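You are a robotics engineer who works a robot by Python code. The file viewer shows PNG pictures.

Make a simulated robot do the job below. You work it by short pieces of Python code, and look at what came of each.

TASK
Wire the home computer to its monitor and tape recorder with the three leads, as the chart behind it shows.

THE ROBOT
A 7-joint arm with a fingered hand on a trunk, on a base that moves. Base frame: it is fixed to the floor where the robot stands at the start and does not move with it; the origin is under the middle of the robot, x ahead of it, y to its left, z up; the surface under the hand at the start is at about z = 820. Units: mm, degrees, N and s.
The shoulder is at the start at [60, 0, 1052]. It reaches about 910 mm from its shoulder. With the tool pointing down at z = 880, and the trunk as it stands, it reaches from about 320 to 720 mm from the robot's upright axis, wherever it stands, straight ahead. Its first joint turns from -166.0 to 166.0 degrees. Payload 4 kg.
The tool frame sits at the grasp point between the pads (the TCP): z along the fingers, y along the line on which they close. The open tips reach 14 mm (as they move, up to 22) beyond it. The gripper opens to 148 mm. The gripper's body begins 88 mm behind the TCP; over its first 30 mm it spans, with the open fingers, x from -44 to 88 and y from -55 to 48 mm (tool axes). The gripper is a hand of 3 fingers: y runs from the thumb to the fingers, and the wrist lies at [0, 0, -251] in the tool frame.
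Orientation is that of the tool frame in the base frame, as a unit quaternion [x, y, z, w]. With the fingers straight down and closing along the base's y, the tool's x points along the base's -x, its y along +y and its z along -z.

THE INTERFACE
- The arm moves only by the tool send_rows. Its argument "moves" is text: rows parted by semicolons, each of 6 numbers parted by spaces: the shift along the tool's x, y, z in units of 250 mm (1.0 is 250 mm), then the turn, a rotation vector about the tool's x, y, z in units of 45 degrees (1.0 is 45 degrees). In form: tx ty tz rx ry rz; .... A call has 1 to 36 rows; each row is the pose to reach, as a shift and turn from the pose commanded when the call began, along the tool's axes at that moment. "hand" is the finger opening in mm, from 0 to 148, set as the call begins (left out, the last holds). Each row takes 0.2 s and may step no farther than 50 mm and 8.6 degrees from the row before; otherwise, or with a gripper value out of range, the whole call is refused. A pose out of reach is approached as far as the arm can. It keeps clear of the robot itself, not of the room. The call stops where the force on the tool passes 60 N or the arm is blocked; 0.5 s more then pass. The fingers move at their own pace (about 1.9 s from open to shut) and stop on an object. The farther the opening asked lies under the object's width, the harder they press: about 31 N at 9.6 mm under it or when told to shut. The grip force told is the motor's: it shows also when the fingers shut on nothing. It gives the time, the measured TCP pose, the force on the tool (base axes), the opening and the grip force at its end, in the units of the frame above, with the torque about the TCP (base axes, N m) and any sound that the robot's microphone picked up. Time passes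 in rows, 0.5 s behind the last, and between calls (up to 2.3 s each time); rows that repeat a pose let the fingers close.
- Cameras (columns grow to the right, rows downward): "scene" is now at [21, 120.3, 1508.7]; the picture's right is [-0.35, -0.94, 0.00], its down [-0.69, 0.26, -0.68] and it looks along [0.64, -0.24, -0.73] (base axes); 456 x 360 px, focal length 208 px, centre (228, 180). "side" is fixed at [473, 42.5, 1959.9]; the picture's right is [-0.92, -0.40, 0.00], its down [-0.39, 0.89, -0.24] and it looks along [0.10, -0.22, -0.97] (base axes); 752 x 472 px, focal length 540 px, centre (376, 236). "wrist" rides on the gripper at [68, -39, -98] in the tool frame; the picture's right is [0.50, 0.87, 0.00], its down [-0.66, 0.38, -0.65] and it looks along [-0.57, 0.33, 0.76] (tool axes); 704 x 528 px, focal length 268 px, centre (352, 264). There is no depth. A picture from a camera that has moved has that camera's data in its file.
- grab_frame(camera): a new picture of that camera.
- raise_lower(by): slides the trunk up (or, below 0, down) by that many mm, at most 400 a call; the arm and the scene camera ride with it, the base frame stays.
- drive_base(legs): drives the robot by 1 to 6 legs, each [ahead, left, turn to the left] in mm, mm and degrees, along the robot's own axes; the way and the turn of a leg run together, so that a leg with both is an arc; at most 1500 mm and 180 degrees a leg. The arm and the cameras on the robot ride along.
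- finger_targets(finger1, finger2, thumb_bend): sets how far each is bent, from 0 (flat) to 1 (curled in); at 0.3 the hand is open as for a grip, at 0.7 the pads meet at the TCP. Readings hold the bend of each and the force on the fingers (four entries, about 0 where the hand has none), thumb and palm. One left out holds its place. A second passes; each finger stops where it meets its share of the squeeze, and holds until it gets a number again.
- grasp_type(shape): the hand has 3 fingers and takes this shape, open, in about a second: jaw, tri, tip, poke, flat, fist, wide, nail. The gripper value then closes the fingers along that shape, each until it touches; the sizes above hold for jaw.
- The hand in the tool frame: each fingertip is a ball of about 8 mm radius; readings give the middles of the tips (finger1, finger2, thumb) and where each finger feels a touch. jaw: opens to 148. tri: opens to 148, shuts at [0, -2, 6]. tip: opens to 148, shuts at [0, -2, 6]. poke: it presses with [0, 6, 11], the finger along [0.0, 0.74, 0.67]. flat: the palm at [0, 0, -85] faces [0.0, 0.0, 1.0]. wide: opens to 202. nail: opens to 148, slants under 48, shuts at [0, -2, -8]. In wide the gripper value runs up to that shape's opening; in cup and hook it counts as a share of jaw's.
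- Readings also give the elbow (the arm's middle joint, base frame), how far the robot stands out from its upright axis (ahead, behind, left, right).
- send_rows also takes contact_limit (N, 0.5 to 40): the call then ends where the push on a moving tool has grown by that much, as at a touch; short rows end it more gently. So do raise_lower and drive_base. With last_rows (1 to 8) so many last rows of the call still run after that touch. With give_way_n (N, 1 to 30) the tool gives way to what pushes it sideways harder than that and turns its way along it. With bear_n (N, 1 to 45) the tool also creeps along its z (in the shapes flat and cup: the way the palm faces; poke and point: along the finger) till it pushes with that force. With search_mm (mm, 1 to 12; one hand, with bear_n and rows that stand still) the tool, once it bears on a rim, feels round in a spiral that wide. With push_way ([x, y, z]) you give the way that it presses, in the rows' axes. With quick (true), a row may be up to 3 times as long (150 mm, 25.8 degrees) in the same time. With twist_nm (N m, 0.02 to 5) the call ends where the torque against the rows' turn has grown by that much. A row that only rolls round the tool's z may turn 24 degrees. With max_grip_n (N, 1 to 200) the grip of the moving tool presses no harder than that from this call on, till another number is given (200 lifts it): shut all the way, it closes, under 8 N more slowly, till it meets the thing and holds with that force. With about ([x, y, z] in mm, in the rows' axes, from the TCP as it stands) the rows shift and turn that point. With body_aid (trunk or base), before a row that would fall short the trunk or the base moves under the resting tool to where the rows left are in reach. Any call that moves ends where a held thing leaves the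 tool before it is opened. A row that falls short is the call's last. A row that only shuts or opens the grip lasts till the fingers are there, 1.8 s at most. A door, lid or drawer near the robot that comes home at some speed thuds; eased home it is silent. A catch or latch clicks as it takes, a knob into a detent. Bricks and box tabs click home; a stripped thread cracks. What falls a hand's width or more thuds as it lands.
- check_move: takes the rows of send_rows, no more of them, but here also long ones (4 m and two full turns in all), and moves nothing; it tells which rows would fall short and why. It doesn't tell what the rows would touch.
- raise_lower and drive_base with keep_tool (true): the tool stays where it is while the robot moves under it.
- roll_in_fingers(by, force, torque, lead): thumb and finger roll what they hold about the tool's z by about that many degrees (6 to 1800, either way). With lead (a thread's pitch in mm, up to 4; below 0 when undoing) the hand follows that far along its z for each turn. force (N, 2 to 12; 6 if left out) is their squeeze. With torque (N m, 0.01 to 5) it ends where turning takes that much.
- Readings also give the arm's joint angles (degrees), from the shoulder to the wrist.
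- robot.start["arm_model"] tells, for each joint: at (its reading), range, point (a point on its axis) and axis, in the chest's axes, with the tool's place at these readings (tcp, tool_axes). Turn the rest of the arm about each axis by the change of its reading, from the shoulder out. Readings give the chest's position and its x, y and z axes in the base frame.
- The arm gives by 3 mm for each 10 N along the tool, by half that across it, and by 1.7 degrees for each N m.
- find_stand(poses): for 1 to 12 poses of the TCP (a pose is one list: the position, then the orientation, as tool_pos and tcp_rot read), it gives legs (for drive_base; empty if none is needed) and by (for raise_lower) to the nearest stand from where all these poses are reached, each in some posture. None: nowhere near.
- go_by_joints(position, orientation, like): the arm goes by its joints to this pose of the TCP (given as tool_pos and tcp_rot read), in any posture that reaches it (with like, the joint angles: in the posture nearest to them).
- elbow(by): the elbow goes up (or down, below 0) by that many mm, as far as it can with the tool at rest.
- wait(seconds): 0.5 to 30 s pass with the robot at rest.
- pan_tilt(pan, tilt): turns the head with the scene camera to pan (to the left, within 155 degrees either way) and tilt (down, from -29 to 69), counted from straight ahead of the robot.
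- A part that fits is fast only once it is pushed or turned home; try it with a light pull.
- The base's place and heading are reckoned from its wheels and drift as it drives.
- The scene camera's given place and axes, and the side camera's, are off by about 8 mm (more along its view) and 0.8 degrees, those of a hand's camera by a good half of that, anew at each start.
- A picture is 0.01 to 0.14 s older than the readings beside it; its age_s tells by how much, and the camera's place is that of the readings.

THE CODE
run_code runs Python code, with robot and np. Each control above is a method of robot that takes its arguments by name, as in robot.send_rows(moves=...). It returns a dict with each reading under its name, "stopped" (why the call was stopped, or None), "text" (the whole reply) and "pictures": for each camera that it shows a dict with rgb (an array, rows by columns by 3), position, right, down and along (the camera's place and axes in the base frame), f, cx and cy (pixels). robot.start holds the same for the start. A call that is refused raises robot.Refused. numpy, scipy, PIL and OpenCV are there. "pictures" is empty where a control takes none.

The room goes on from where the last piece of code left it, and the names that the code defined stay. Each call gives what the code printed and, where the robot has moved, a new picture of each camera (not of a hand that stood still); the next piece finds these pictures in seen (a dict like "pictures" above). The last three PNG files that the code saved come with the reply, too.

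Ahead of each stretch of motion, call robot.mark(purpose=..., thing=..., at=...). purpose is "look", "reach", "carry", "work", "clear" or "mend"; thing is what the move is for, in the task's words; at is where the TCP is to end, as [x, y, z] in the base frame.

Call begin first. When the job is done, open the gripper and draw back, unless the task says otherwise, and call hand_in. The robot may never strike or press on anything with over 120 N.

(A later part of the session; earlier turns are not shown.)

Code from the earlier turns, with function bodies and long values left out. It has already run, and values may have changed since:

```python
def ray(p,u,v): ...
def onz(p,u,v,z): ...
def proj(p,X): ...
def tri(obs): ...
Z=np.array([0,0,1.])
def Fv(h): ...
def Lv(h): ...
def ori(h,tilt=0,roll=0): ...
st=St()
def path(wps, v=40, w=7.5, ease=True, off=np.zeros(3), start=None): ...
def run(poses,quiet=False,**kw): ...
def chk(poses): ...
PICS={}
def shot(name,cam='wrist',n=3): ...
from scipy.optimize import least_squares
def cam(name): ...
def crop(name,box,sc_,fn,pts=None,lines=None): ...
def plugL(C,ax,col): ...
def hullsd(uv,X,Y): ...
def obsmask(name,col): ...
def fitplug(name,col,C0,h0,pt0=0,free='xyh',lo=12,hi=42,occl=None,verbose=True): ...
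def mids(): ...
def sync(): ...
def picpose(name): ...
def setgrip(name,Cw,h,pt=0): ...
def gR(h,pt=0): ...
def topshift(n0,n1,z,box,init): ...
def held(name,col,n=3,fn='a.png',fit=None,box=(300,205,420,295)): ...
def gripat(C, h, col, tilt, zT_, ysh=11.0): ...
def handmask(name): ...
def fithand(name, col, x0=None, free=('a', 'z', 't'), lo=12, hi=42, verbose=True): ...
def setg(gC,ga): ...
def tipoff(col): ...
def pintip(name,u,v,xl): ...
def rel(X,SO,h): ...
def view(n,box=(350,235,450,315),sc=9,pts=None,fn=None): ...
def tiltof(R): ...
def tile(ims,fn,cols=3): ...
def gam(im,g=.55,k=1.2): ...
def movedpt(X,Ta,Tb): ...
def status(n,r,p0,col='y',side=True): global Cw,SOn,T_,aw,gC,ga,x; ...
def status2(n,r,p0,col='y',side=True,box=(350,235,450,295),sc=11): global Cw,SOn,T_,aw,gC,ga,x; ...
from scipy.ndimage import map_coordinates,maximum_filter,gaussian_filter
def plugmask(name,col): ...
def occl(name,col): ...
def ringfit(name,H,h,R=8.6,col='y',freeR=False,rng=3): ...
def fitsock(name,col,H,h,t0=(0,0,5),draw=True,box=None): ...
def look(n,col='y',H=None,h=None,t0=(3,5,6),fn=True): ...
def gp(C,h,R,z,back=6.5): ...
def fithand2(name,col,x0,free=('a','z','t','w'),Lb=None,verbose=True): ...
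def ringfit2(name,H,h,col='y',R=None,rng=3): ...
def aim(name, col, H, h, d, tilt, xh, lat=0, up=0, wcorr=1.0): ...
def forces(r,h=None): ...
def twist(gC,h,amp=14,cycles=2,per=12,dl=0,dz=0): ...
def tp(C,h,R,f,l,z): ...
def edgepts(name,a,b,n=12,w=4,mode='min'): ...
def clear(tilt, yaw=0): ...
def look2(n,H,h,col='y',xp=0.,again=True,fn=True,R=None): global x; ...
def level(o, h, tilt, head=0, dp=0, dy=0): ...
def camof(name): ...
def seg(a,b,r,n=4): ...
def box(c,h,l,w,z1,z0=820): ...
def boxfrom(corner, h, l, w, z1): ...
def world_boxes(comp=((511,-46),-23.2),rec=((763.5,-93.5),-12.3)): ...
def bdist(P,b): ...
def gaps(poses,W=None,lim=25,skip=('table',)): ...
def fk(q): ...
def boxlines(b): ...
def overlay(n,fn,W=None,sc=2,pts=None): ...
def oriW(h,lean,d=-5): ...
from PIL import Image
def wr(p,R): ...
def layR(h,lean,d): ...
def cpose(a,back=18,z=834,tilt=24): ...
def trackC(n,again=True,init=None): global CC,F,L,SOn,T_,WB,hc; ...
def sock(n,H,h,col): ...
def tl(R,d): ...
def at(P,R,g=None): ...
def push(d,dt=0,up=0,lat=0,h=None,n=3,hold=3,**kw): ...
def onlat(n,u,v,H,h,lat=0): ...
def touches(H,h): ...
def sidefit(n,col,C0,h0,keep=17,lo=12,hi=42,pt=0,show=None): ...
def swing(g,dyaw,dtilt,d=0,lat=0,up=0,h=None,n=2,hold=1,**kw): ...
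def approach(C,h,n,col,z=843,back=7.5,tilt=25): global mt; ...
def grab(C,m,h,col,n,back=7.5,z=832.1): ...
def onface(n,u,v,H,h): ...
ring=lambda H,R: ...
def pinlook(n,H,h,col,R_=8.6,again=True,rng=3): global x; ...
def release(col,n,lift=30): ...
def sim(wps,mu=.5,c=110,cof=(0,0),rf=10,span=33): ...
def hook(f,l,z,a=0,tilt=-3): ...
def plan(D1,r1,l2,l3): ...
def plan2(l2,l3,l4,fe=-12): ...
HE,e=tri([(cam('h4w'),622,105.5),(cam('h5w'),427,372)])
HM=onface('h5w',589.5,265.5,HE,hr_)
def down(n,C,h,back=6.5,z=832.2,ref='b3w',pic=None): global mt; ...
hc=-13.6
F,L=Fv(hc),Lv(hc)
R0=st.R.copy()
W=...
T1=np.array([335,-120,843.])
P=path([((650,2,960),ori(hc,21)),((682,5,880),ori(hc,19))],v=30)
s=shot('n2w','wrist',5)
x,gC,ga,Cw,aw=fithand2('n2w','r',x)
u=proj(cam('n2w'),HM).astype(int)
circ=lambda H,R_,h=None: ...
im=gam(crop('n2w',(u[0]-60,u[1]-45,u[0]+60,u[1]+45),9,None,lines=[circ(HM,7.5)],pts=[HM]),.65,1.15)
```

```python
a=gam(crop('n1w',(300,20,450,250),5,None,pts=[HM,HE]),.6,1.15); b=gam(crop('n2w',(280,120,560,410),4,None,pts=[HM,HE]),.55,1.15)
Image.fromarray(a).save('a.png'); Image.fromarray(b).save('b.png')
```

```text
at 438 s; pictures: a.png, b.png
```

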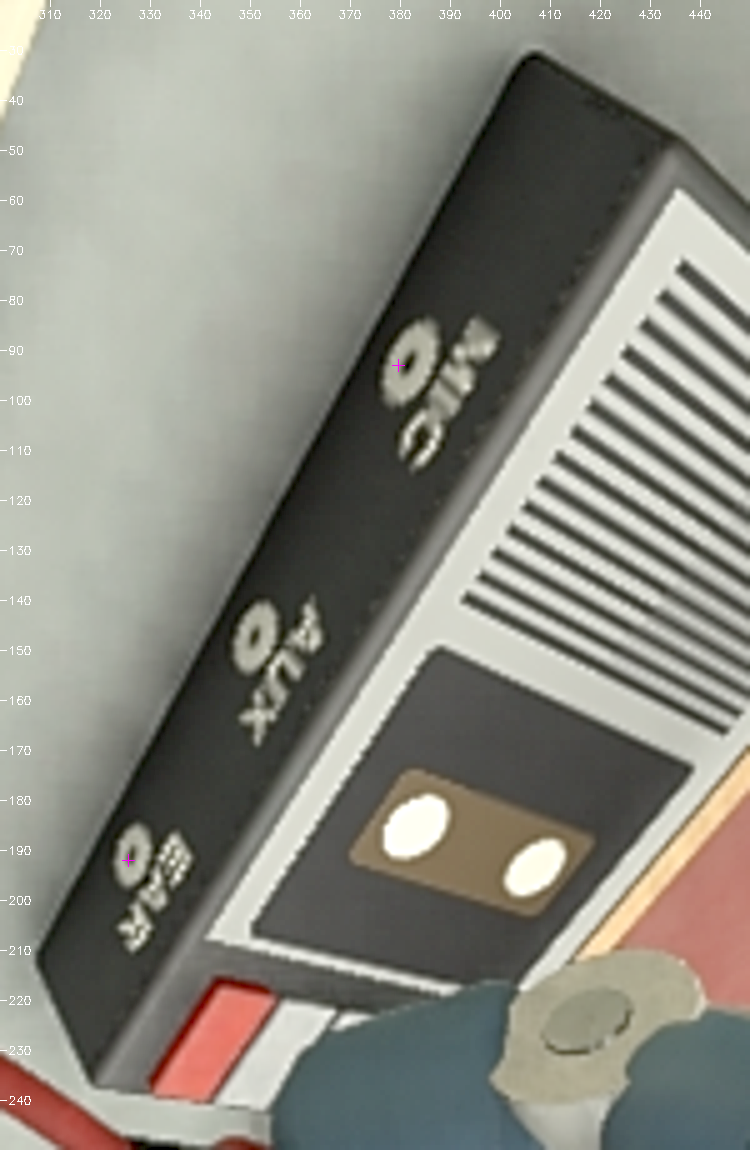

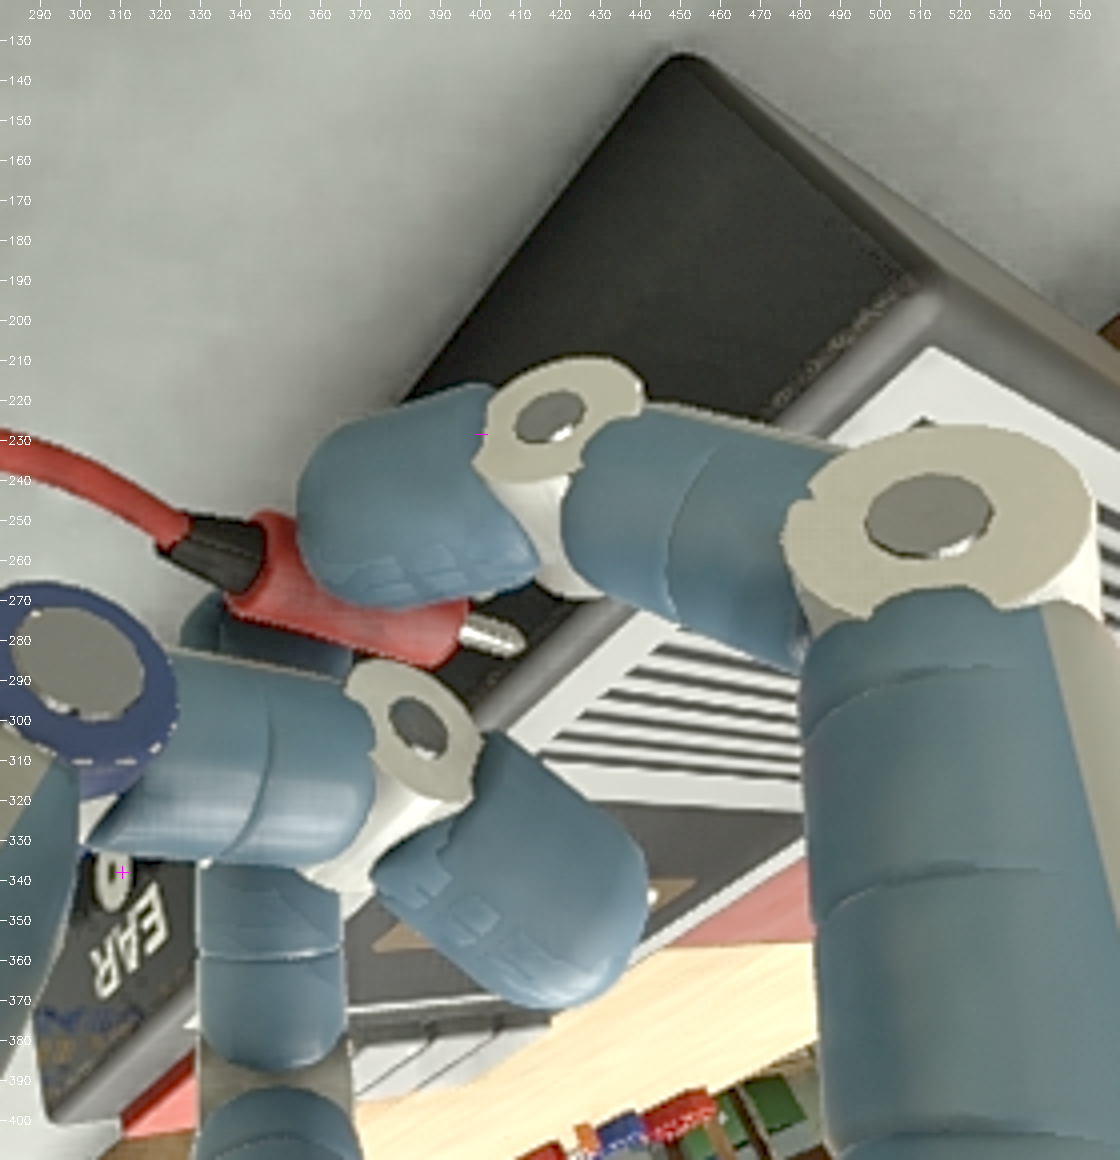

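```python
c1,c2=cam('n1w'),cam('n2w')
Gc,e=tri([(c1,435.7,57.6),(c2,513,206.3)]); print('grille corner',Gc,e,rel(Gc,HM,hc))
X,e=tri([(c1,326.5,191),(c2,308.6,338.5)]); print('EAR',X,e,rel(X,HM,hc))
X,e=tri([(c1,318.7,237.6),(c2,291.5,400.5)]); print('top right corner',X,e,rel(X,HM,hc))
for c,uv in [(c1,(404,32)),(c1,(307.3,211)),(c2,(444,137)),(c2,(383.5,218)),(c2,(288.5,378))]:
    X=onz(c,*uv,820.5); print('bottom',X,rel(X,HM,hc))
for uv in [(382,92.5),(351,147.3),(326.5,191)]:
    X=onface('n1w',*uv,HM,hc); print(X,rel(X,HM,hc))
print(rel(onface('n2w',308.6,338.5,HM,hc),HM,hc))
```

```text
grille corner [749.62  43.16 882.26] [array([-1.5,  1.1]), array([ 3.8, -1.3])] [ 8.81 53.35 39.36]
EAR [ 693.63 -138.72  847.03] [array([-0.8, -0.3]), array([1.3, 0.4])] [  -2.84 -136.59    4.13]
top right corner [ 682.22 -196.33  881.47] [array([-1.5, -0.4]), array([2.2, 0.7])] [  -0.39 -195.27   38.57]
bottom [747.42  48.87 820.5 ] [  5.33  58.38 -22.4 ]
bottom [ 686.24 -197.3   820.5 ] [   3.75 -195.27  -22.4 ]
bottom [743.56  45.5  820.5 ] [  2.37  54.2  -22.4 ]
bottom [729.31 -16.13 820.5 ] [  3.01  -9.04 -22.4 ]
bottom [ 700.34 -306.54  820.5 ] [  43.15 -298.13  -22.4 ]
[729.01  -4.56 846.53] [0.   2.13 3.63]
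[712.58 -72.47 845.57] [ -0.   -67.74   2.67]
[ 696.12 -140.52  845.07] [  -0.   -137.75    2.18]
[   0.   -143.74   -0.17]
at 438 s; pictures: none, as the robot has not moved
```

```python
R=ori(hc,18); pre=HM-10*F-R@(gC+ga*26.7)+0.8*Z+1.0*L
P=path([(pre+12*Z-1*F,R),(pre,R)],v=14,ease=False); print(pre,gaps(P,lim=30)); r=run(P+[P[-1]])
s=shot('n3w','wrist',5); x,gC,ga,Cw,aw=fithand2('n3w','r',x)
u=proj(cam('n3w'),Cw).astype(int)
im=gam(crop('n3w',(u[0]-45,u[1]-28,u[0]+85,u[1]+42),8,None,lines=[circ(HM,8.5)]+plugL(Cw,aw,'r'),pts=[HM]),.65,1.15); Image.fromarray(im).save('a.png')
im=gam(crop('n3w',(u[0]+10,u[1]-10,u[0]+75,u[1]+40),16,None),.65,1.15); Image.fromarray(im).save('b.png')
```

```text
[688.11   4.03 833.16] {('f1', 'rec'): (18.7, 3), ('f2', 'rec'): (18.7, 3), ('th', 'comp'): (12.4, 3), ('th', 'rec'): (20.9, 3), ('th', 'keys'): (20.4, 3), ('cam', 'keys'): (21.5, 3)}
t 439.3 stopped: None | pos [688.3, 3.9, 830.3] F [-1.4, 0.0, 0.8] T [0.03, -0.01, 0.0] 
  bend [0.74, 0.74, 1.0] ff [13.0, 12.4, 0.1, 0.0, 0.0, 0.0] tips [[10.5, 1.9, -9.0], [-10.2, 1.2, -9.2], [-0.9, 27.2, -41.5]] w 27.2 gf 12.5 
  q [-10.1, 55.4, 4.8, 67.2, -17.7, 42.5, 37.6] elbow [329.4, -53.6, 1214.1] chest [-22.2, -110.7, 1051.9]
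  >> touch: [[5.9, 2.0, -5.0], [-5.2, 0.5, -4.8], -]
  >> joints allow a turn about the tool's z of: [170.0, -230.0]
  meas-cmd [ 0.19 -0.13 -2.86] [-0.08 -0.1   0.02]
n3w {'x': 0.0, 'a': 7.11, 'z': -3.84, 't': 8.46, 'w': 0.3, 'L': 26.0, 'R': 5.5} rms 0.165
at 439 s; pictures: scene, wrist, side, a.png, b.png
```

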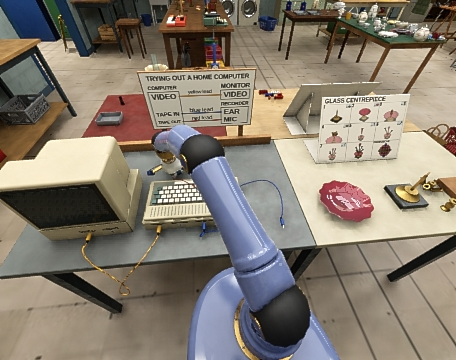

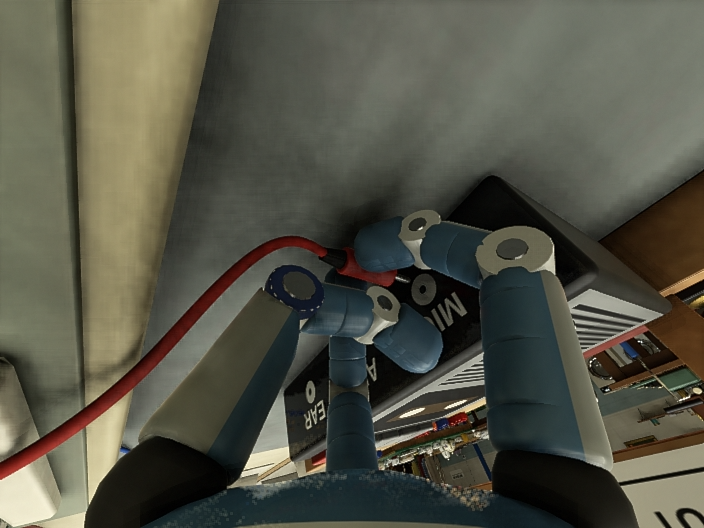

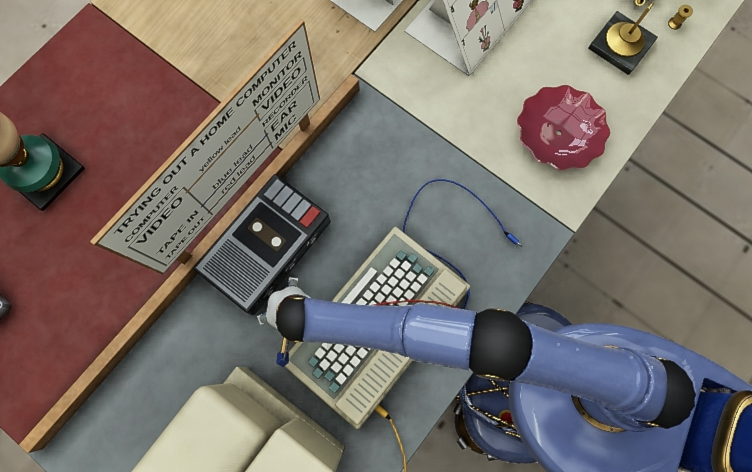

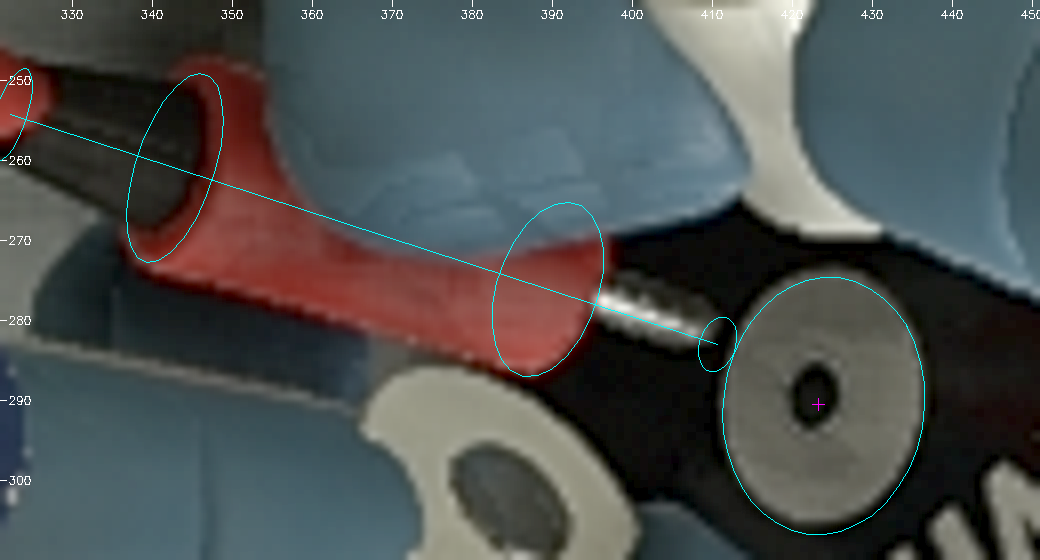

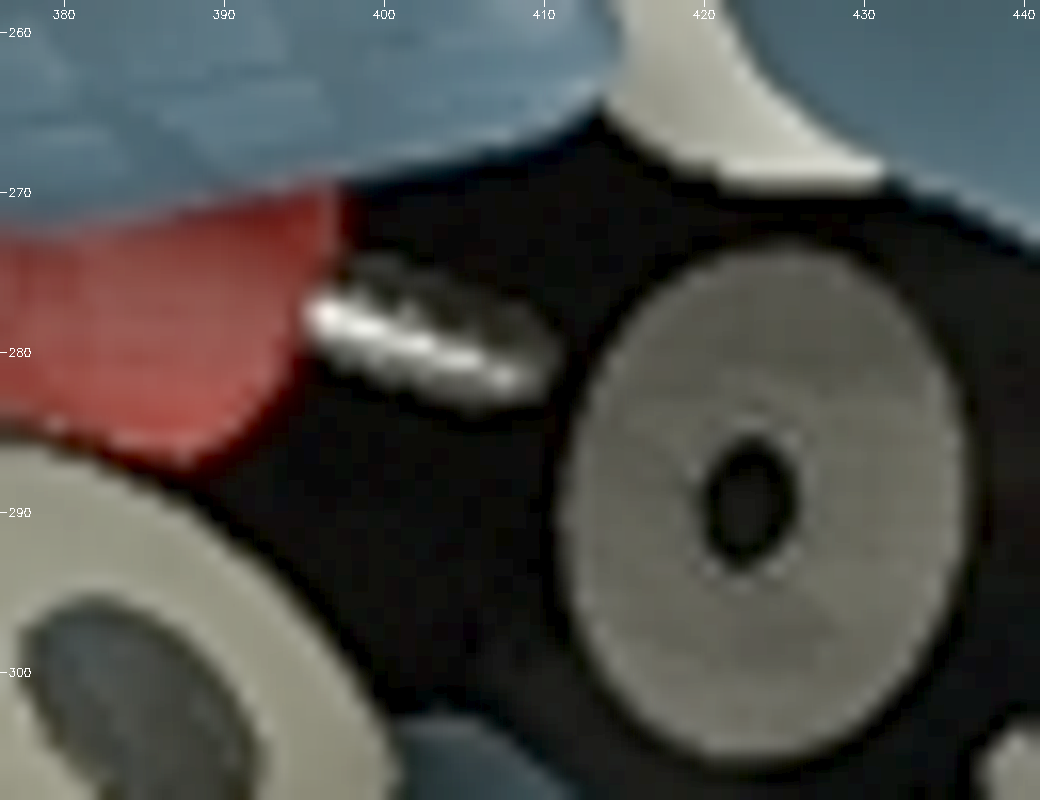

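```python
def discfit(n,H,h,R0=8.5,col='r'):
    c=cam(n); g=PICS[n]['rgb'].astype(float).mean(2)
    th=np.linspace(0,2*np.pi,72,endpoint=False); e=np.outer(np.cos(th),Lv(h))+np.outer(np.sin(th),Z); rr=np.arange(-2.5,2.51,.1); Hn=H.copy(); R_=R0
    for it in range(4):
        E=[]
        for ei in e:
            q=proj(c,Hn+np.outer(R_+rr,ei))-.5; I=map_coordinates(g,q.T[::-1],order=1); a,b=np.median(I[:8]),np.median(I[-8:])
            if a-b<18 or b>30 or np.std(I[:8])>8: continue
            k=np.where((I[:-1]>=(a+b)/2)&(I[1:]<(a+b)/2))[0]
            if len(k)!=1: continue
            k=k[0]; t=rr[k]+.1*(I[k]-(a+b)/2)/(I[k]-I[k+1]); X=Hn+(R_+t)*ei; E.append([(X-H)@Lv(h),(X-H)@Z])
        E=np.array(E); s=least_squares(lambda t:np.hypot(*(E-t[:2]).T)-t[2],[(Hn-H)@Lv(h),(Hn-H)@Z,R_],loss='soft_l1',f_scale=.15); Hn=H+s.x[0]*Lv(h)+s.x[1]*Z; R_=s.x[2]
    return Hn,R_,len(E),np.std(s.fun)
Hn,R_,k,sd=discfit('n3w',HM,hc); print(Hn,rel(Hn,HM,hc),R_,k,sd,proj(cam('n3w'),Hn))
pp,RR=picpose('n3w'); c=cam('n3w')
def ontoolx(n,u,v,x0=0.15):
    pp,RR=picpose(n); o,d=ray(cam(n),u,v); o=RR.T@(o-pp); d=RR.T@d; return o+d*(x0-o[0])/d[0]
for uv in [(398,277),(403,278.9),(408,280.3),(410.8,281.2)]: print(ontoolx('n3w',*uv))
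print('fit tip',gC+ga*26.7, rel(Cw+aw*26.7,Hn,hc), rel(pp+RR@ontoolx('n3w',410.8,281.2),Hn,hc))
print([k for k in PICS][-60:])
```

```text
[728.58  -6.35 842.33] [-0.    0.29 -0.57] 8.415867968935013 67 0.0794913682459184 [423.2  289.35]
[ 0.15 25.58  0.29]
[ 0.15 28.76  0.59]
[ 0.15 32.07  1.29]
[ 0.15 33.94  1.6 ]
fit tip [ 0.14 33.52  0.09] [-9.77  1.39 -1.64] [-8.91  1.41 -2.95]
['b5s', 'b6w', 'b6s', 'b7w', 'b8w', 'b9w', 'b10w', 'b11w', 'b12w', 'b13w', 'b14w', 'r0s', 'r1w', 'r1s', 'r2w', 'r3w', 'r4w', 'r5w', 'r6w', 'r7w', 'r7s', 'r8w', 'r9w', 'r10w', 'r11w', 'r12w', 'r13w', 'r14w', 'r15w', 'r16w', 'r16s', 'h1w', 'h1s', 'h2w', 'h2s', 'h3w', 'h4w', 'h4s', 'h5a', 'h5w', 'h5s', 'm1w', 'm1s', 'm2w', 'm3w', 'm4w', 'm5w', 'm6w', 'm6s', 'm7w', 'm8w', 'm9w', 'n0s', 'n0c', 'n0w', 'n1s', 'n1c', 'n1w', 'n2w', 'n3w']
at 439 s; pictures: none, as the robot has not moved
```

```python
ims=[]
for n in ['r10w','r11w','r12w','n3w']:
    xx,gC_,ga_,Cw_,aw_=fithand2(n,'r',dict(a=7,z=-4,t=12))
    print(n,gC_+ga_*26.7,tiltof(picpose(n)[1]),picpose(n)[0])
    ims.append(gam(crop(n,(370,260,440,310),10,None,lines=plugL(Cw_,aw_,'r')),.65,1.15))
Image.fromarray(np.vstack([np.hstack(ims[:2]),np.hstack(ims[2:])])).save('a.png')
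```

```text
r10w {'x': 0.0, 'a': 7.39, 'z': -3.0, 't': 12.45, 'w': 2.49, 'L': 26.0, 'R': 5.5} rms 0.169
r10w [ 1.16 33.44  2.75] (np.float64(20.97254073278493), np.float64(-14.529314933559448), np.float64(-0.1238916414370753)) [ 440.53 -154.95  835.27]
r11w {'x': 0.0, 'a': 7.45, 'z': -3.04, 't': 11.91, 'w': 2.85, 'L': 26.0, 'R': 5.5} rms 0.174
r11w [ 1.33 33.55  2.46] (np.float64(20.982145020065722), np.float64(-15.009767466258976), np.float64(-0.1396849901883738)) [ 449.82 -157.12  836.1 ]
r12w {'x': 0.0, 'a': 6.82, 'z': -3.4, 't': 14.33, 'w': -0.41, 'L': 26.0, 'R': 5.5} rms 0.176
r12w [-0.19 32.69  3.21] (np.float64(21.02894632640643), np.float64(-14.951023497597886), np.float64(-0.19797321946983512)) [ 457.42 -159.88  836.03]
n3w {'x': 0.0, 'a': 7.12, 'z': -3.85, 't': 8.56, 'w': 0.39, 'L': 26.0, 'R': 5.5} rms 0.166
n3w [ 0.18 33.52  0.12] (np.float64(17.984750588555926), np.float64(-13.483603530578295), np.float64(-0.10343932649236962)) [688.35   4.61 830.42]
at 439 s; pictures: a.png
```

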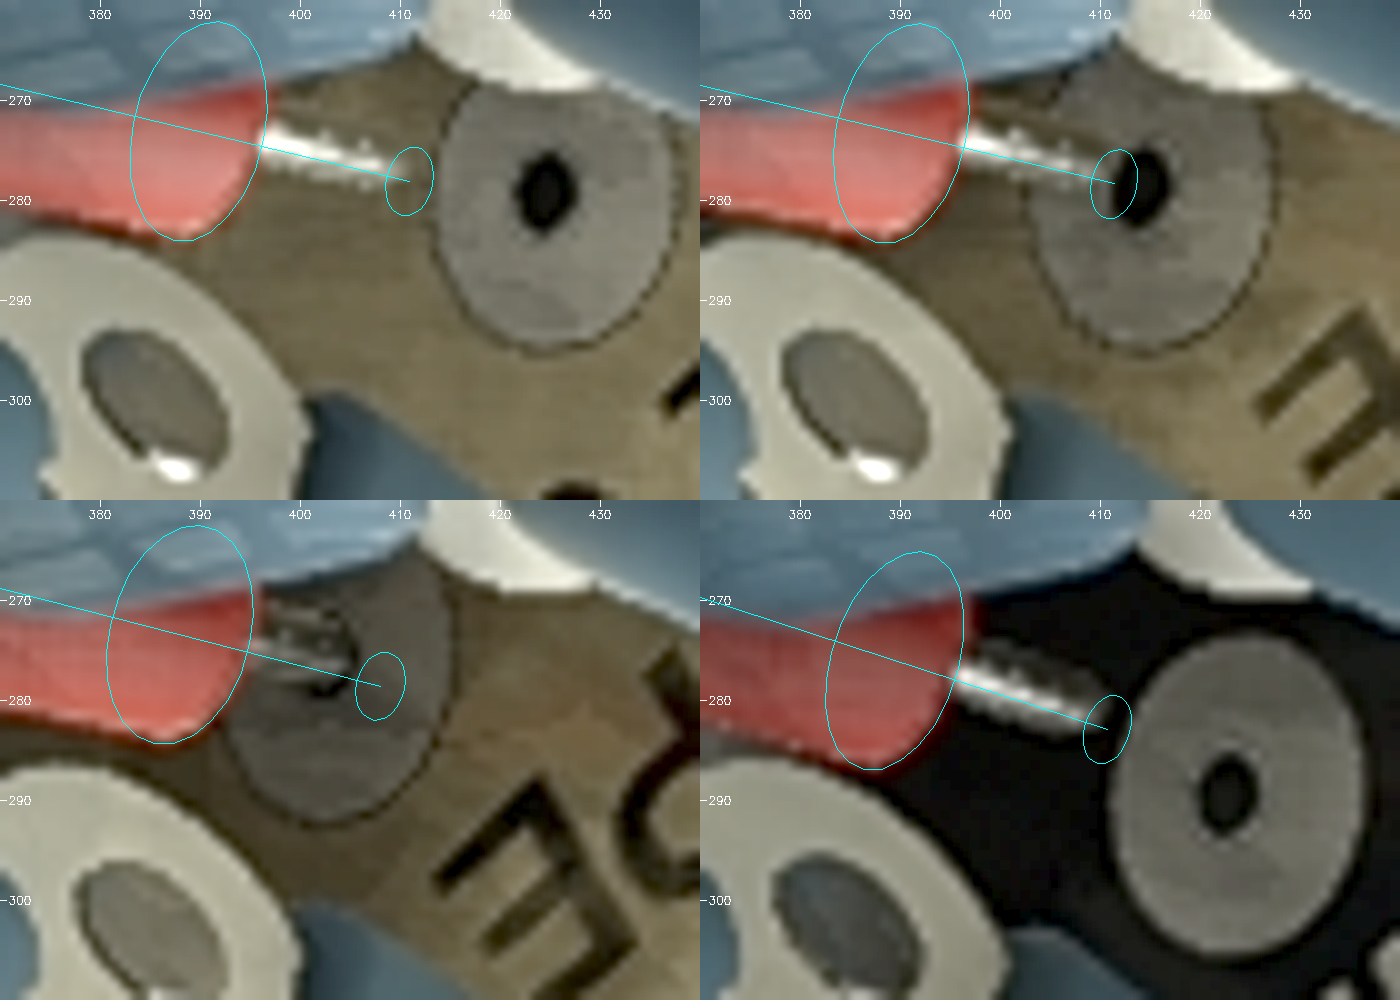

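```python
def pinlook2(n,H,h,col,again=True):
    global x
    if again: shot(n,'wrist',5)
    Hn,R_,k,sd=discfit(n,H,h,8.42); pp,RR=picpose(n); o=cam(n)['position']; d=(Hn-o)/np.linalg.norm(Hn-o); Hn=o+d*((H-o)@d)
    x,gC,ga,Cw,aw=fithand2(n,col,x); gT=gC+ga*26.7+np.array([0,.2,1.1]); tip=pp+RR@gT
    print(' ring vs H',rel(Hn,H,h),'R %.2f n %d sd %.2f'%(R_,k,sd),'| tip rel ring',rel(tip,Hn,h),'yaw %.1f pitch %.1f'%(np.degrees(np.arctan2(aw[1],aw[0]))-h,np.degrees(np.arcsin(aw[2]))),'| face ahead %.1f'%((Hn-pp)@Fv(h)),'tilt %.1f'%tiltof(RR)[0])
    u=proj(cam(n),Cw).astype(int)
    im=gam(crop(n,(u[0]-45,u[1]-28,u[0]+85,u[1]+42),8,None,lines=plugL(Cw,aw,col)+[circ(Hn,8.42,h)],pts=[Hn,tip]),.65,1.15); Image.fromarray(im).save('a.png')
    return dict(H=Hn,tip=tip,gC=gC,ga=ga,Cw=Cw,aw=aw,gT=gT)
HM=Hn.copy()
robot.mark(purpose='work',thing='red lead plug into the recorder MIC socket',at=[715,-3,839])
swing(gC+ga*26.7,0,0,d=6.3,lat=-1.5,up=2.6,n=3,hold=2)
o=pinlook2('n4w',HM,hc,'r')
```

```text
t 440.4 stopped: None | pos [694.0, 0.8, 834.0] F [-0.2, 0.3, -0.2] T [0.02, 0.0, 0.01] 
  bend [0.74, 0.74, 1.0] ff [13.0, 12.5, 0.1, 0.1, 0.1, 0.1] tips [[10.5, 1.9, -9.0], [-10.2, 1.2, -9.2], [-0.9, 27.2, -41.5]] w 27.2 gf 12.9 
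  q [-9.6, 56.1, 5.1, 65.3, -17.4, 43.7, 36.7] elbow [332.4, -55.3, 1208.2] chest [-22.2, -110.7, 1051.9]
  >> mean force: [0.16, -0.55, 0.06]
  >> touch: [[6.3, 1.9, -4.9], [-4.1, 1.4, -4.7], -]
  >> joints allow a turn about the tool's z of: [170.0, -230.0]
  meas-cmd [ 0.12 -0.29 -1.76] [ 0.08 -0.12  0.05]
 F [-0.26  0.24 -0.2 ] mean [ 0.28 -0.5   0.06]
n4w {'x': 0.0, 'a': 7.11, 'z': -3.84, 't': 8.2, 'w': 0.32, 'L': 26.0, 'R': 5.5} rms 0.156
 ring vs H [ 0.4  -1.13  1.68] R 8.42 n 47 sd 0.07 | tip rel ring [-3.44  0.37  0.55] yaw 0.4 pitch 9.8 | face ahead 35.9 tilt 18.0
at 441 s; pictures: scene, wrist, side, a.png
```

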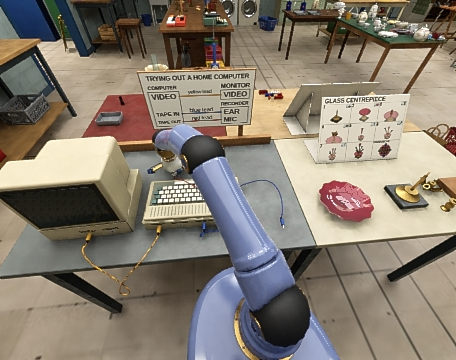

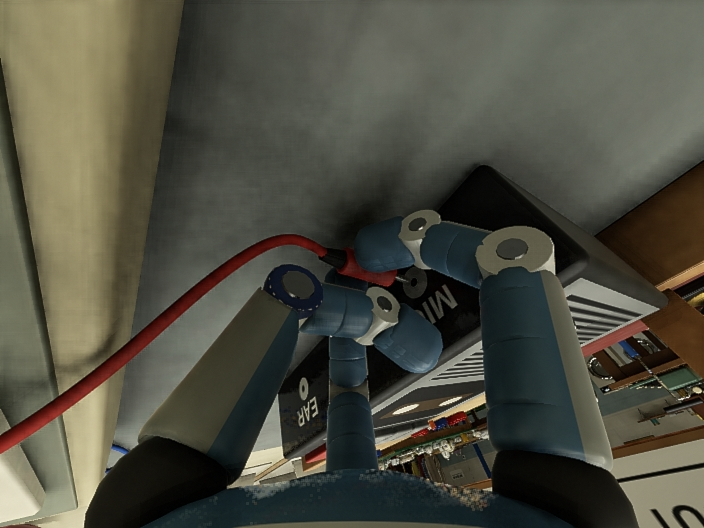

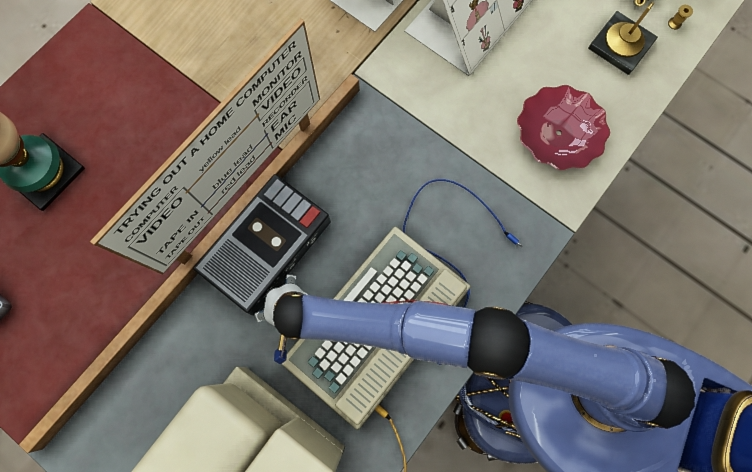

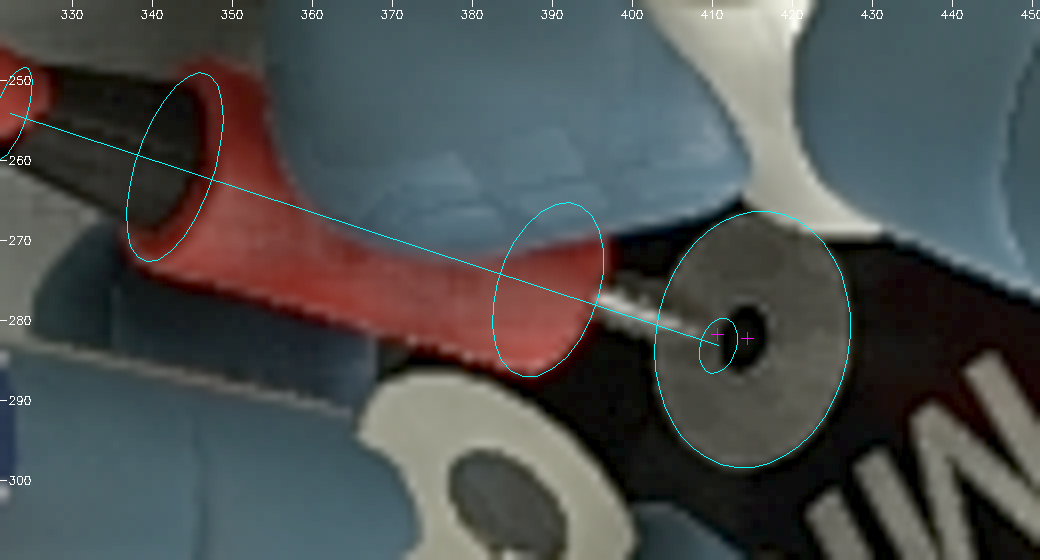

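```python
gPin=np.array([0,1.4,-4.6])
r=push(8.0,0,up=-.1,lat=-.35,n=5,hold=2,contact_limit=4)
o=pinlook2('n5w',o['H'],hc,'r')
```

```text
t 442.1 stopped: None | pos [700.3, -0.4, 834.3] F [-2.0, 0.0, -0.3] T [0.01, -0.01, -0.02] 
  bend [0.74, 0.74, 1.0] ff [13.3, 12.8, 0.0, 0.0, 0.1, 0.1] tips [[10.5, 1.9, -9.0], [-10.2, 1.2, -9.2], [-0.9, 27.2, -41.5]] w 27.2 gf 12.4 
  q [-9.3, 57.4, 5.3, 62.7, -17.3, 44.8, 36.0] elbow [337.2, -57.1, 1202.2] chest [-22.4, -110.7, 1051.9]
  >> mean force: [-2.72, 0.96, -0.46]
  >> touch: [[5.5, 1.9, -5.7], [-4.5, 1.2, -5.2], -]
  >> joints allow a turn about the tool's z of: [170.0, -230.0]
  meas-cmd [-1.28  0.73 -1.36] [ 0.08 -0.12  0.05]
 F [-1.94 -0.47 -0.3 ] mean [-2.87  0.29 -0.46]
n5w {'x': 0.0, 'a': 6.59, 'z': -4.02, 't': 7.79, 'w': 0.17, 'L': 26.0, 'R': 5.5} rms 0.161
 ring vs H [-0.66  0.3  -1.2 ] R 8.32 n 24 sd 0.07 | tip rel ring [2.7  0.15 0.8 ] yaw 0.3 pitch 10.2 | face ahead 29.1 tilt 18.0
at 442 s; pictures: scene, wrist, side, a.png
```

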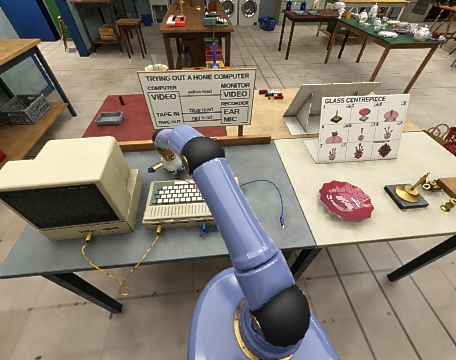

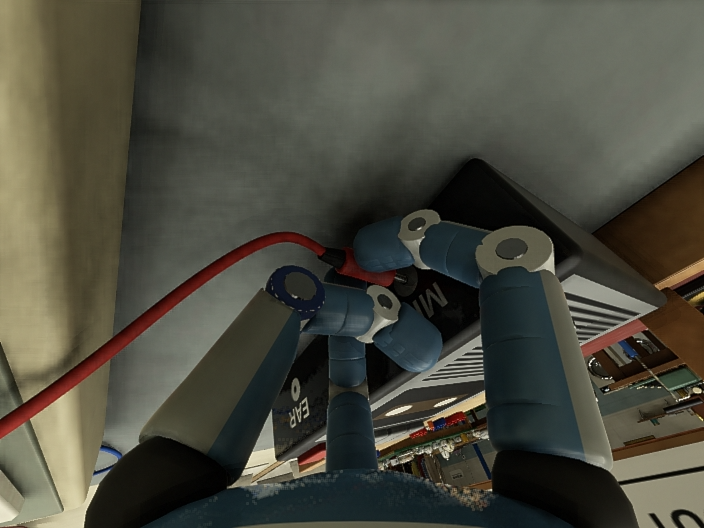

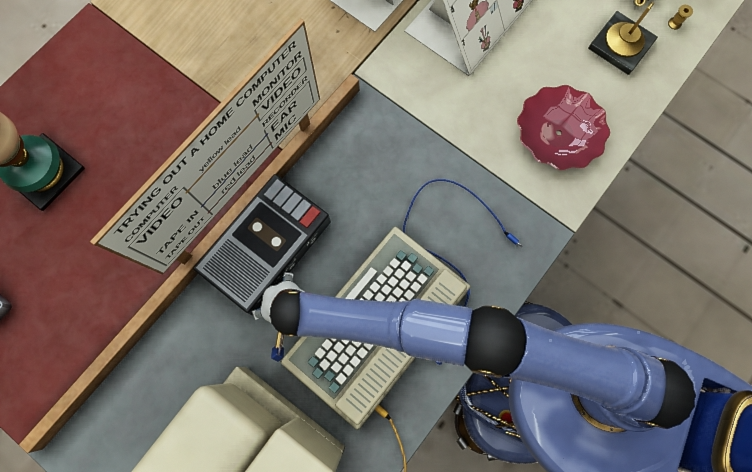

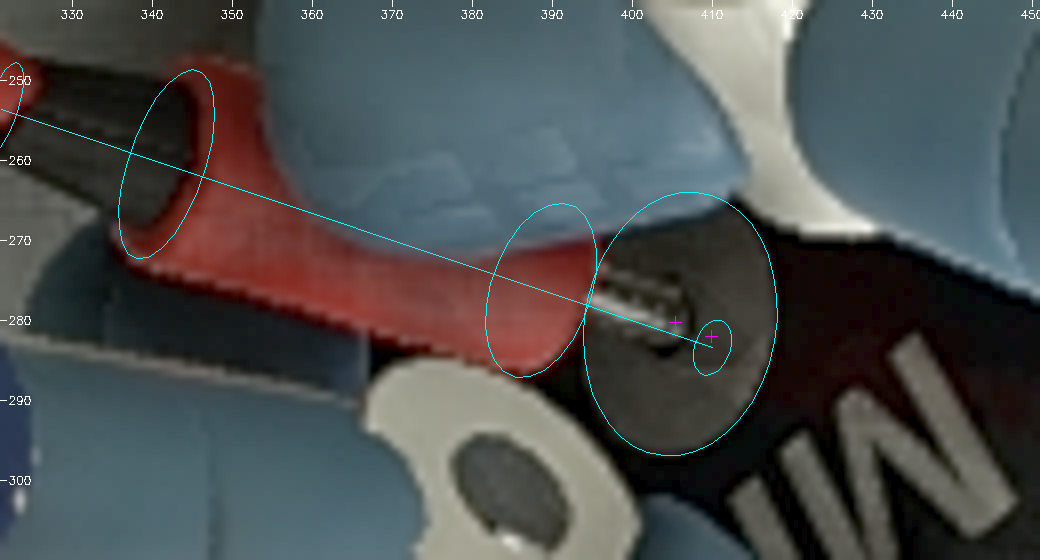

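```python
r=push(2.5,4,up=4.0,lat=0,n=4,hold=1)
o=pinlook2('n6w',o['H'],hc,'r')
```

```text
t 443.3 stopped: None | pos [705.6, -3.5, 836.8] F [-2.5, 1.1, -1.5] T [0.02, 0.0, 0.04] 
  bend [0.74, 0.74, 1.0] ff [14.4, 13.5, 0.1, 0.0, 0.0, 0.0] tips [[10.5, 1.2, -8.8], [-10.6, -0.6, -9.0], [-0.9, 27.2, -41.5]] w 27.8 gf 14.3 
  q [-10.8, 55.4, 3.0, 67.1, -19.0, 39.4, 38.7] elbow [329.6, -48.9, 1213.3] chest [-22.3, -110.6, 1051.9]
  >> touch: [[5.5, 0.7, -4.8], [-5.3, -0.7, -4.6], -]
  >> joints allow a turn about the tool's z of: [170.0, -230.0]
  meas-cmd [ 1.21 -1.69 -2.89] [0.01 0.32 0.11]
 F [-2.69  0.48 -1.5 ] mean [0. 0. 0.]
n6w {'x': 0.0, 'a': 5.36, 'z': -3.62, 't': 17.39, 'w': -0.72, 'L': 26.0, 'R': 5.5} rms 0.178
 ring vs H [0.63 0.32 0.59] R 8.34 n 25 sd 0.06 | tip rel ring [ 5.48 -1.11  0.1 ] yaw -0.6 pitch 4.3 | face ahead 25.4 tilt 21.7
at 443 s; pictures: scene, wrist, side, a.png
```

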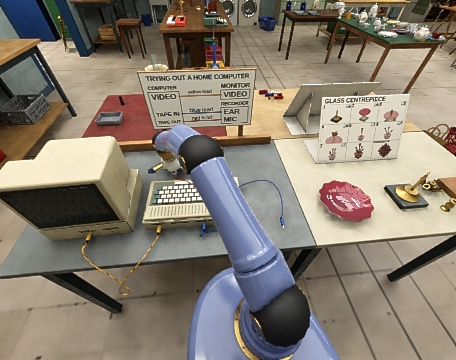

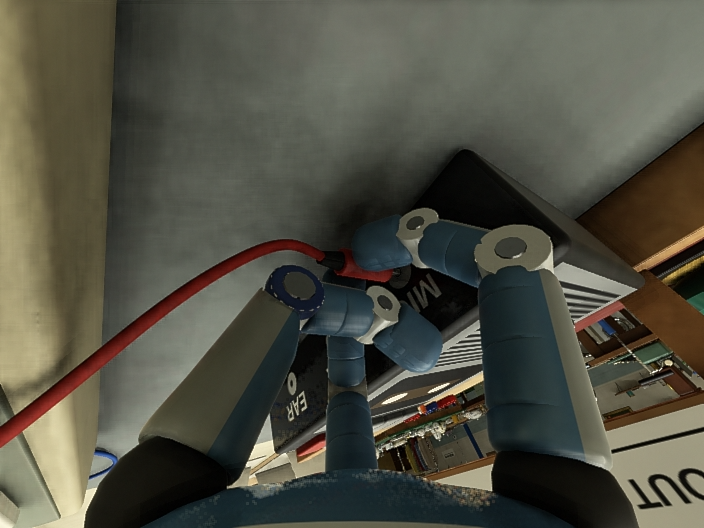

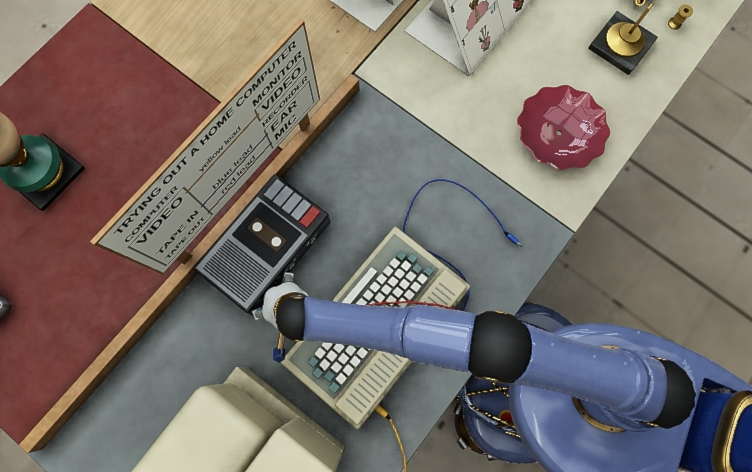

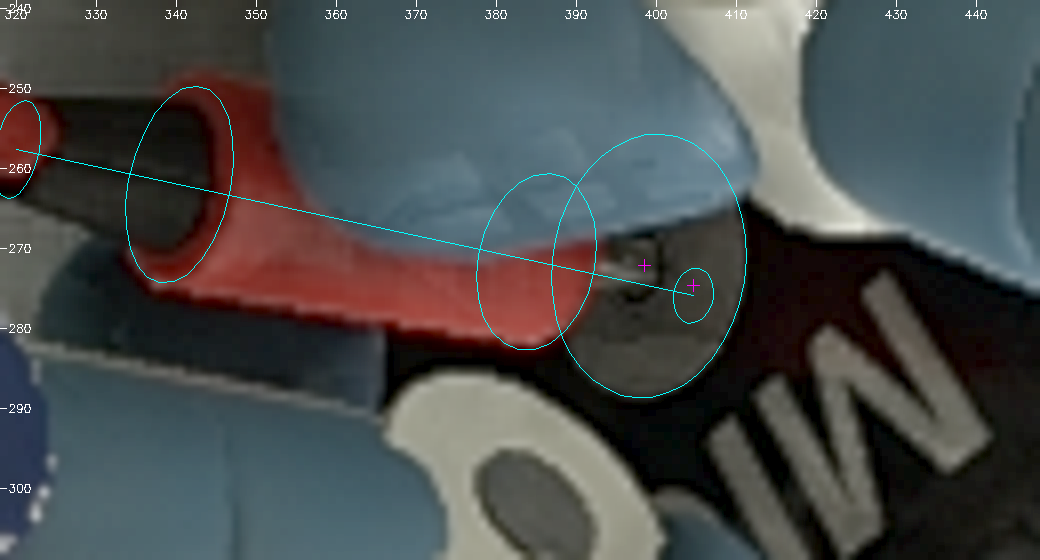

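```python
r=push(6.5,7,up=0.8,lat=.3,n=6,hold=2)
o=pinlook2('n7w',o['H'],hc,'r')
```

```text
t 445.0 stopped: None | pos [709.4, -2.7, 837.7] F [-5.3, 1.0, -1.5] T [0.02, 0.0, -0.02] 
  bend [0.74, 0.74, 1.0] ff [13.6, 14.3, 0.0, 0.0, 0.1, 0.0] tips [[11.8, -0.6, -9.4], [-10.8, -1.2, -10.1], [-0.9, 27.2, -41.5]] w 28.2 gf 14.3 
  q [-15.0, 53.0, -2.7, 74.2, -22.4, 28.7, 45.1] elbow [319.6, -36.6, 1226.9] chest [-22.4, -110.6, 1051.9]
  >> mean force: [-5.56, 1.28, -1.89]
  >> touch: [[5.8, 0.7, -4.8], [-5.3, -1.8, -5.8], -]
  >> joints allow a turn about the tool's z of: [180.0, -240.0]
  meas-cmd [-1.88  0.47 -3.04] [0.23 0.21 0.15]
 F [-5.39 -0.27 -1.5 ] mean [-5.71 -0.06 -1.89]
n7w {'x': 0.0, 'a': 3.73, 'z': -3.7, 't': 26.85, 'w': -2.69, 'L': 26.0, 'R': 5.5} rms 0.176
 ring vs H [-10.62  16.05 -21.55] R 38.19 n 14 sd 0.75 | tip rel ring [ 20.1  -17.39  22.97] yaw -2.5 pitch 2.0 | face ahead 8.7 tilt 28.9
at 445 s; pictures: scene, wrist, side, a.png
```

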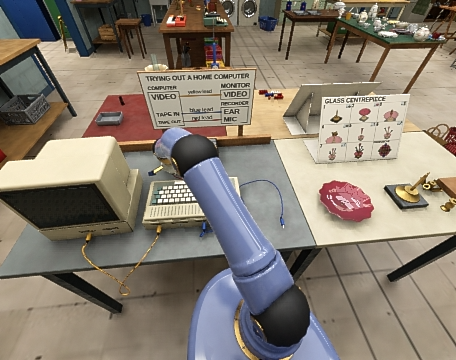

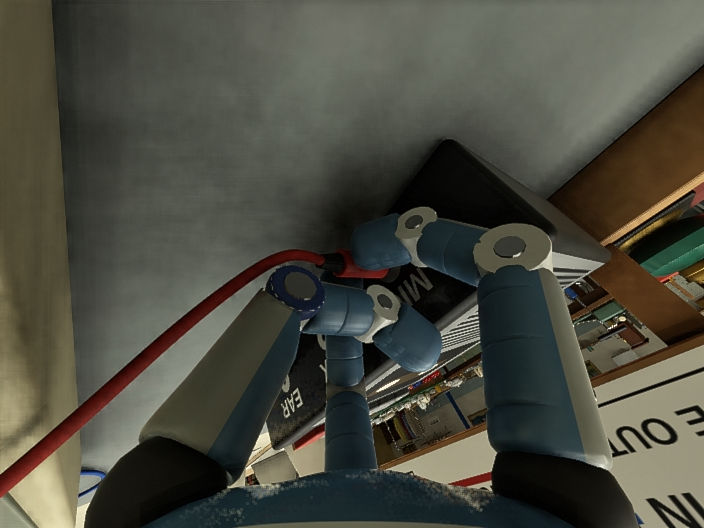

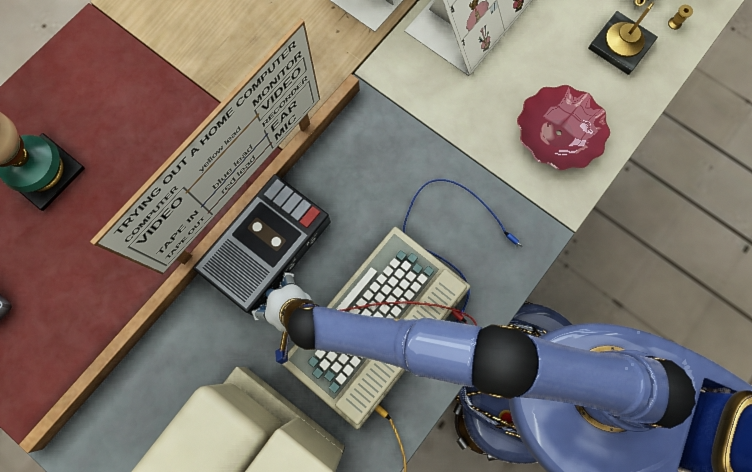

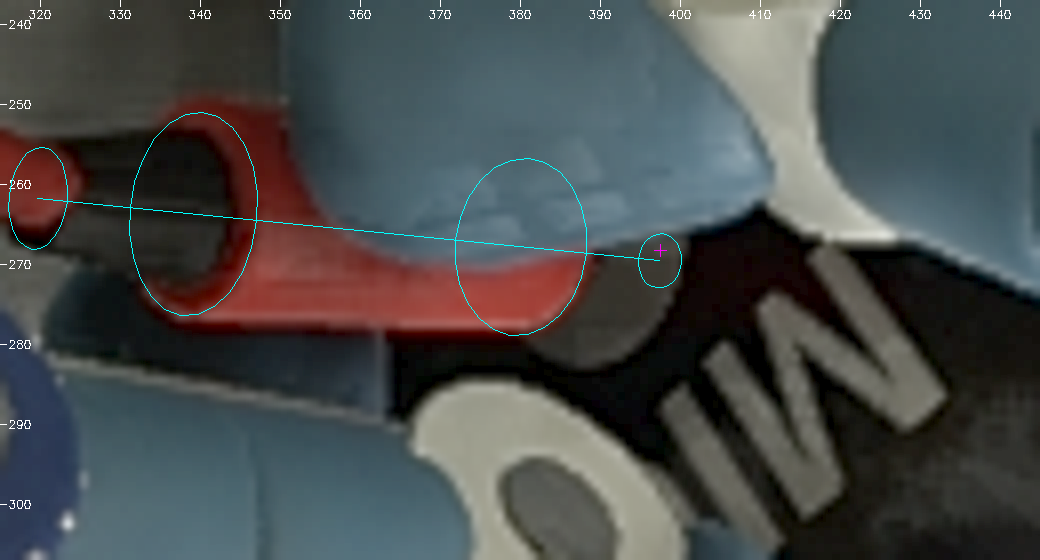

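```python
r=push(10,7,up=-.8,lat=0,n=8,hold=3)
shot('n8w','wrist',5); x,gC,ga,Cw,aw=fithand2('n8w','r',x)
print('front rel HM',rel(Cw+13*aw,HM,hc))
u=proj(cam('n8w'),Cw).astype(int)
Image.fromarray(gam(crop('n8w',(u[0]-45,u[1]-28,u[0]+85,u[1]+42),8,None,lines=plugL(Cw,aw,'r')),.65,1.15)).save('a.png')
```

```text
t 447.3 stopped: None | pos [720.0, -4.8, 838.4] F [-7.9, 0.6, -1.5] T [-0.02, 0.0, 0.06] 
  bend [0.75, 0.75, 1.0] ff [14.2, 15.0, 0.0, 0.0, 0.0, 0.0] tips [[11.2, -1.5, -10.3], [-11.3, -3.4, -11.3], [-0.9, 27.2, -41.5]] w 29.3 gf 14.7 
  q [-21.2, 53.1, -11.2, 78.4, -25.8, 19.6, 52.5] elbow [314.0, -10.4, 1223.1] chest [-22.7, -110.5, 1051.9]
  >> mean force: [-8.49, 1.71, -1.21]
  >> touch: [[7.1, -3.0, -7.0], [-5.0, -2.3, -7.0], -]
  >> joints allow a turn about the tool's z of: [180.0, -250.0]
  meas-cmd [-1.5   0.84 -1.94] [-0.12  0.46  0.23]
 F [-7.82 -1.27 -1.5 ] mean [-8.65 -0.33 -1.21]
n8w {'x': 0.0, 'a': 0.46, 'z': -5.33, 't': 33.72, 'w': -3.31, 'L': 26.0, 'R': 5.5} rms 0.204
front rel HM [ 0.91 -1.74  0.86]
at 447 s; pictures: scene, wrist, side, a.png
```

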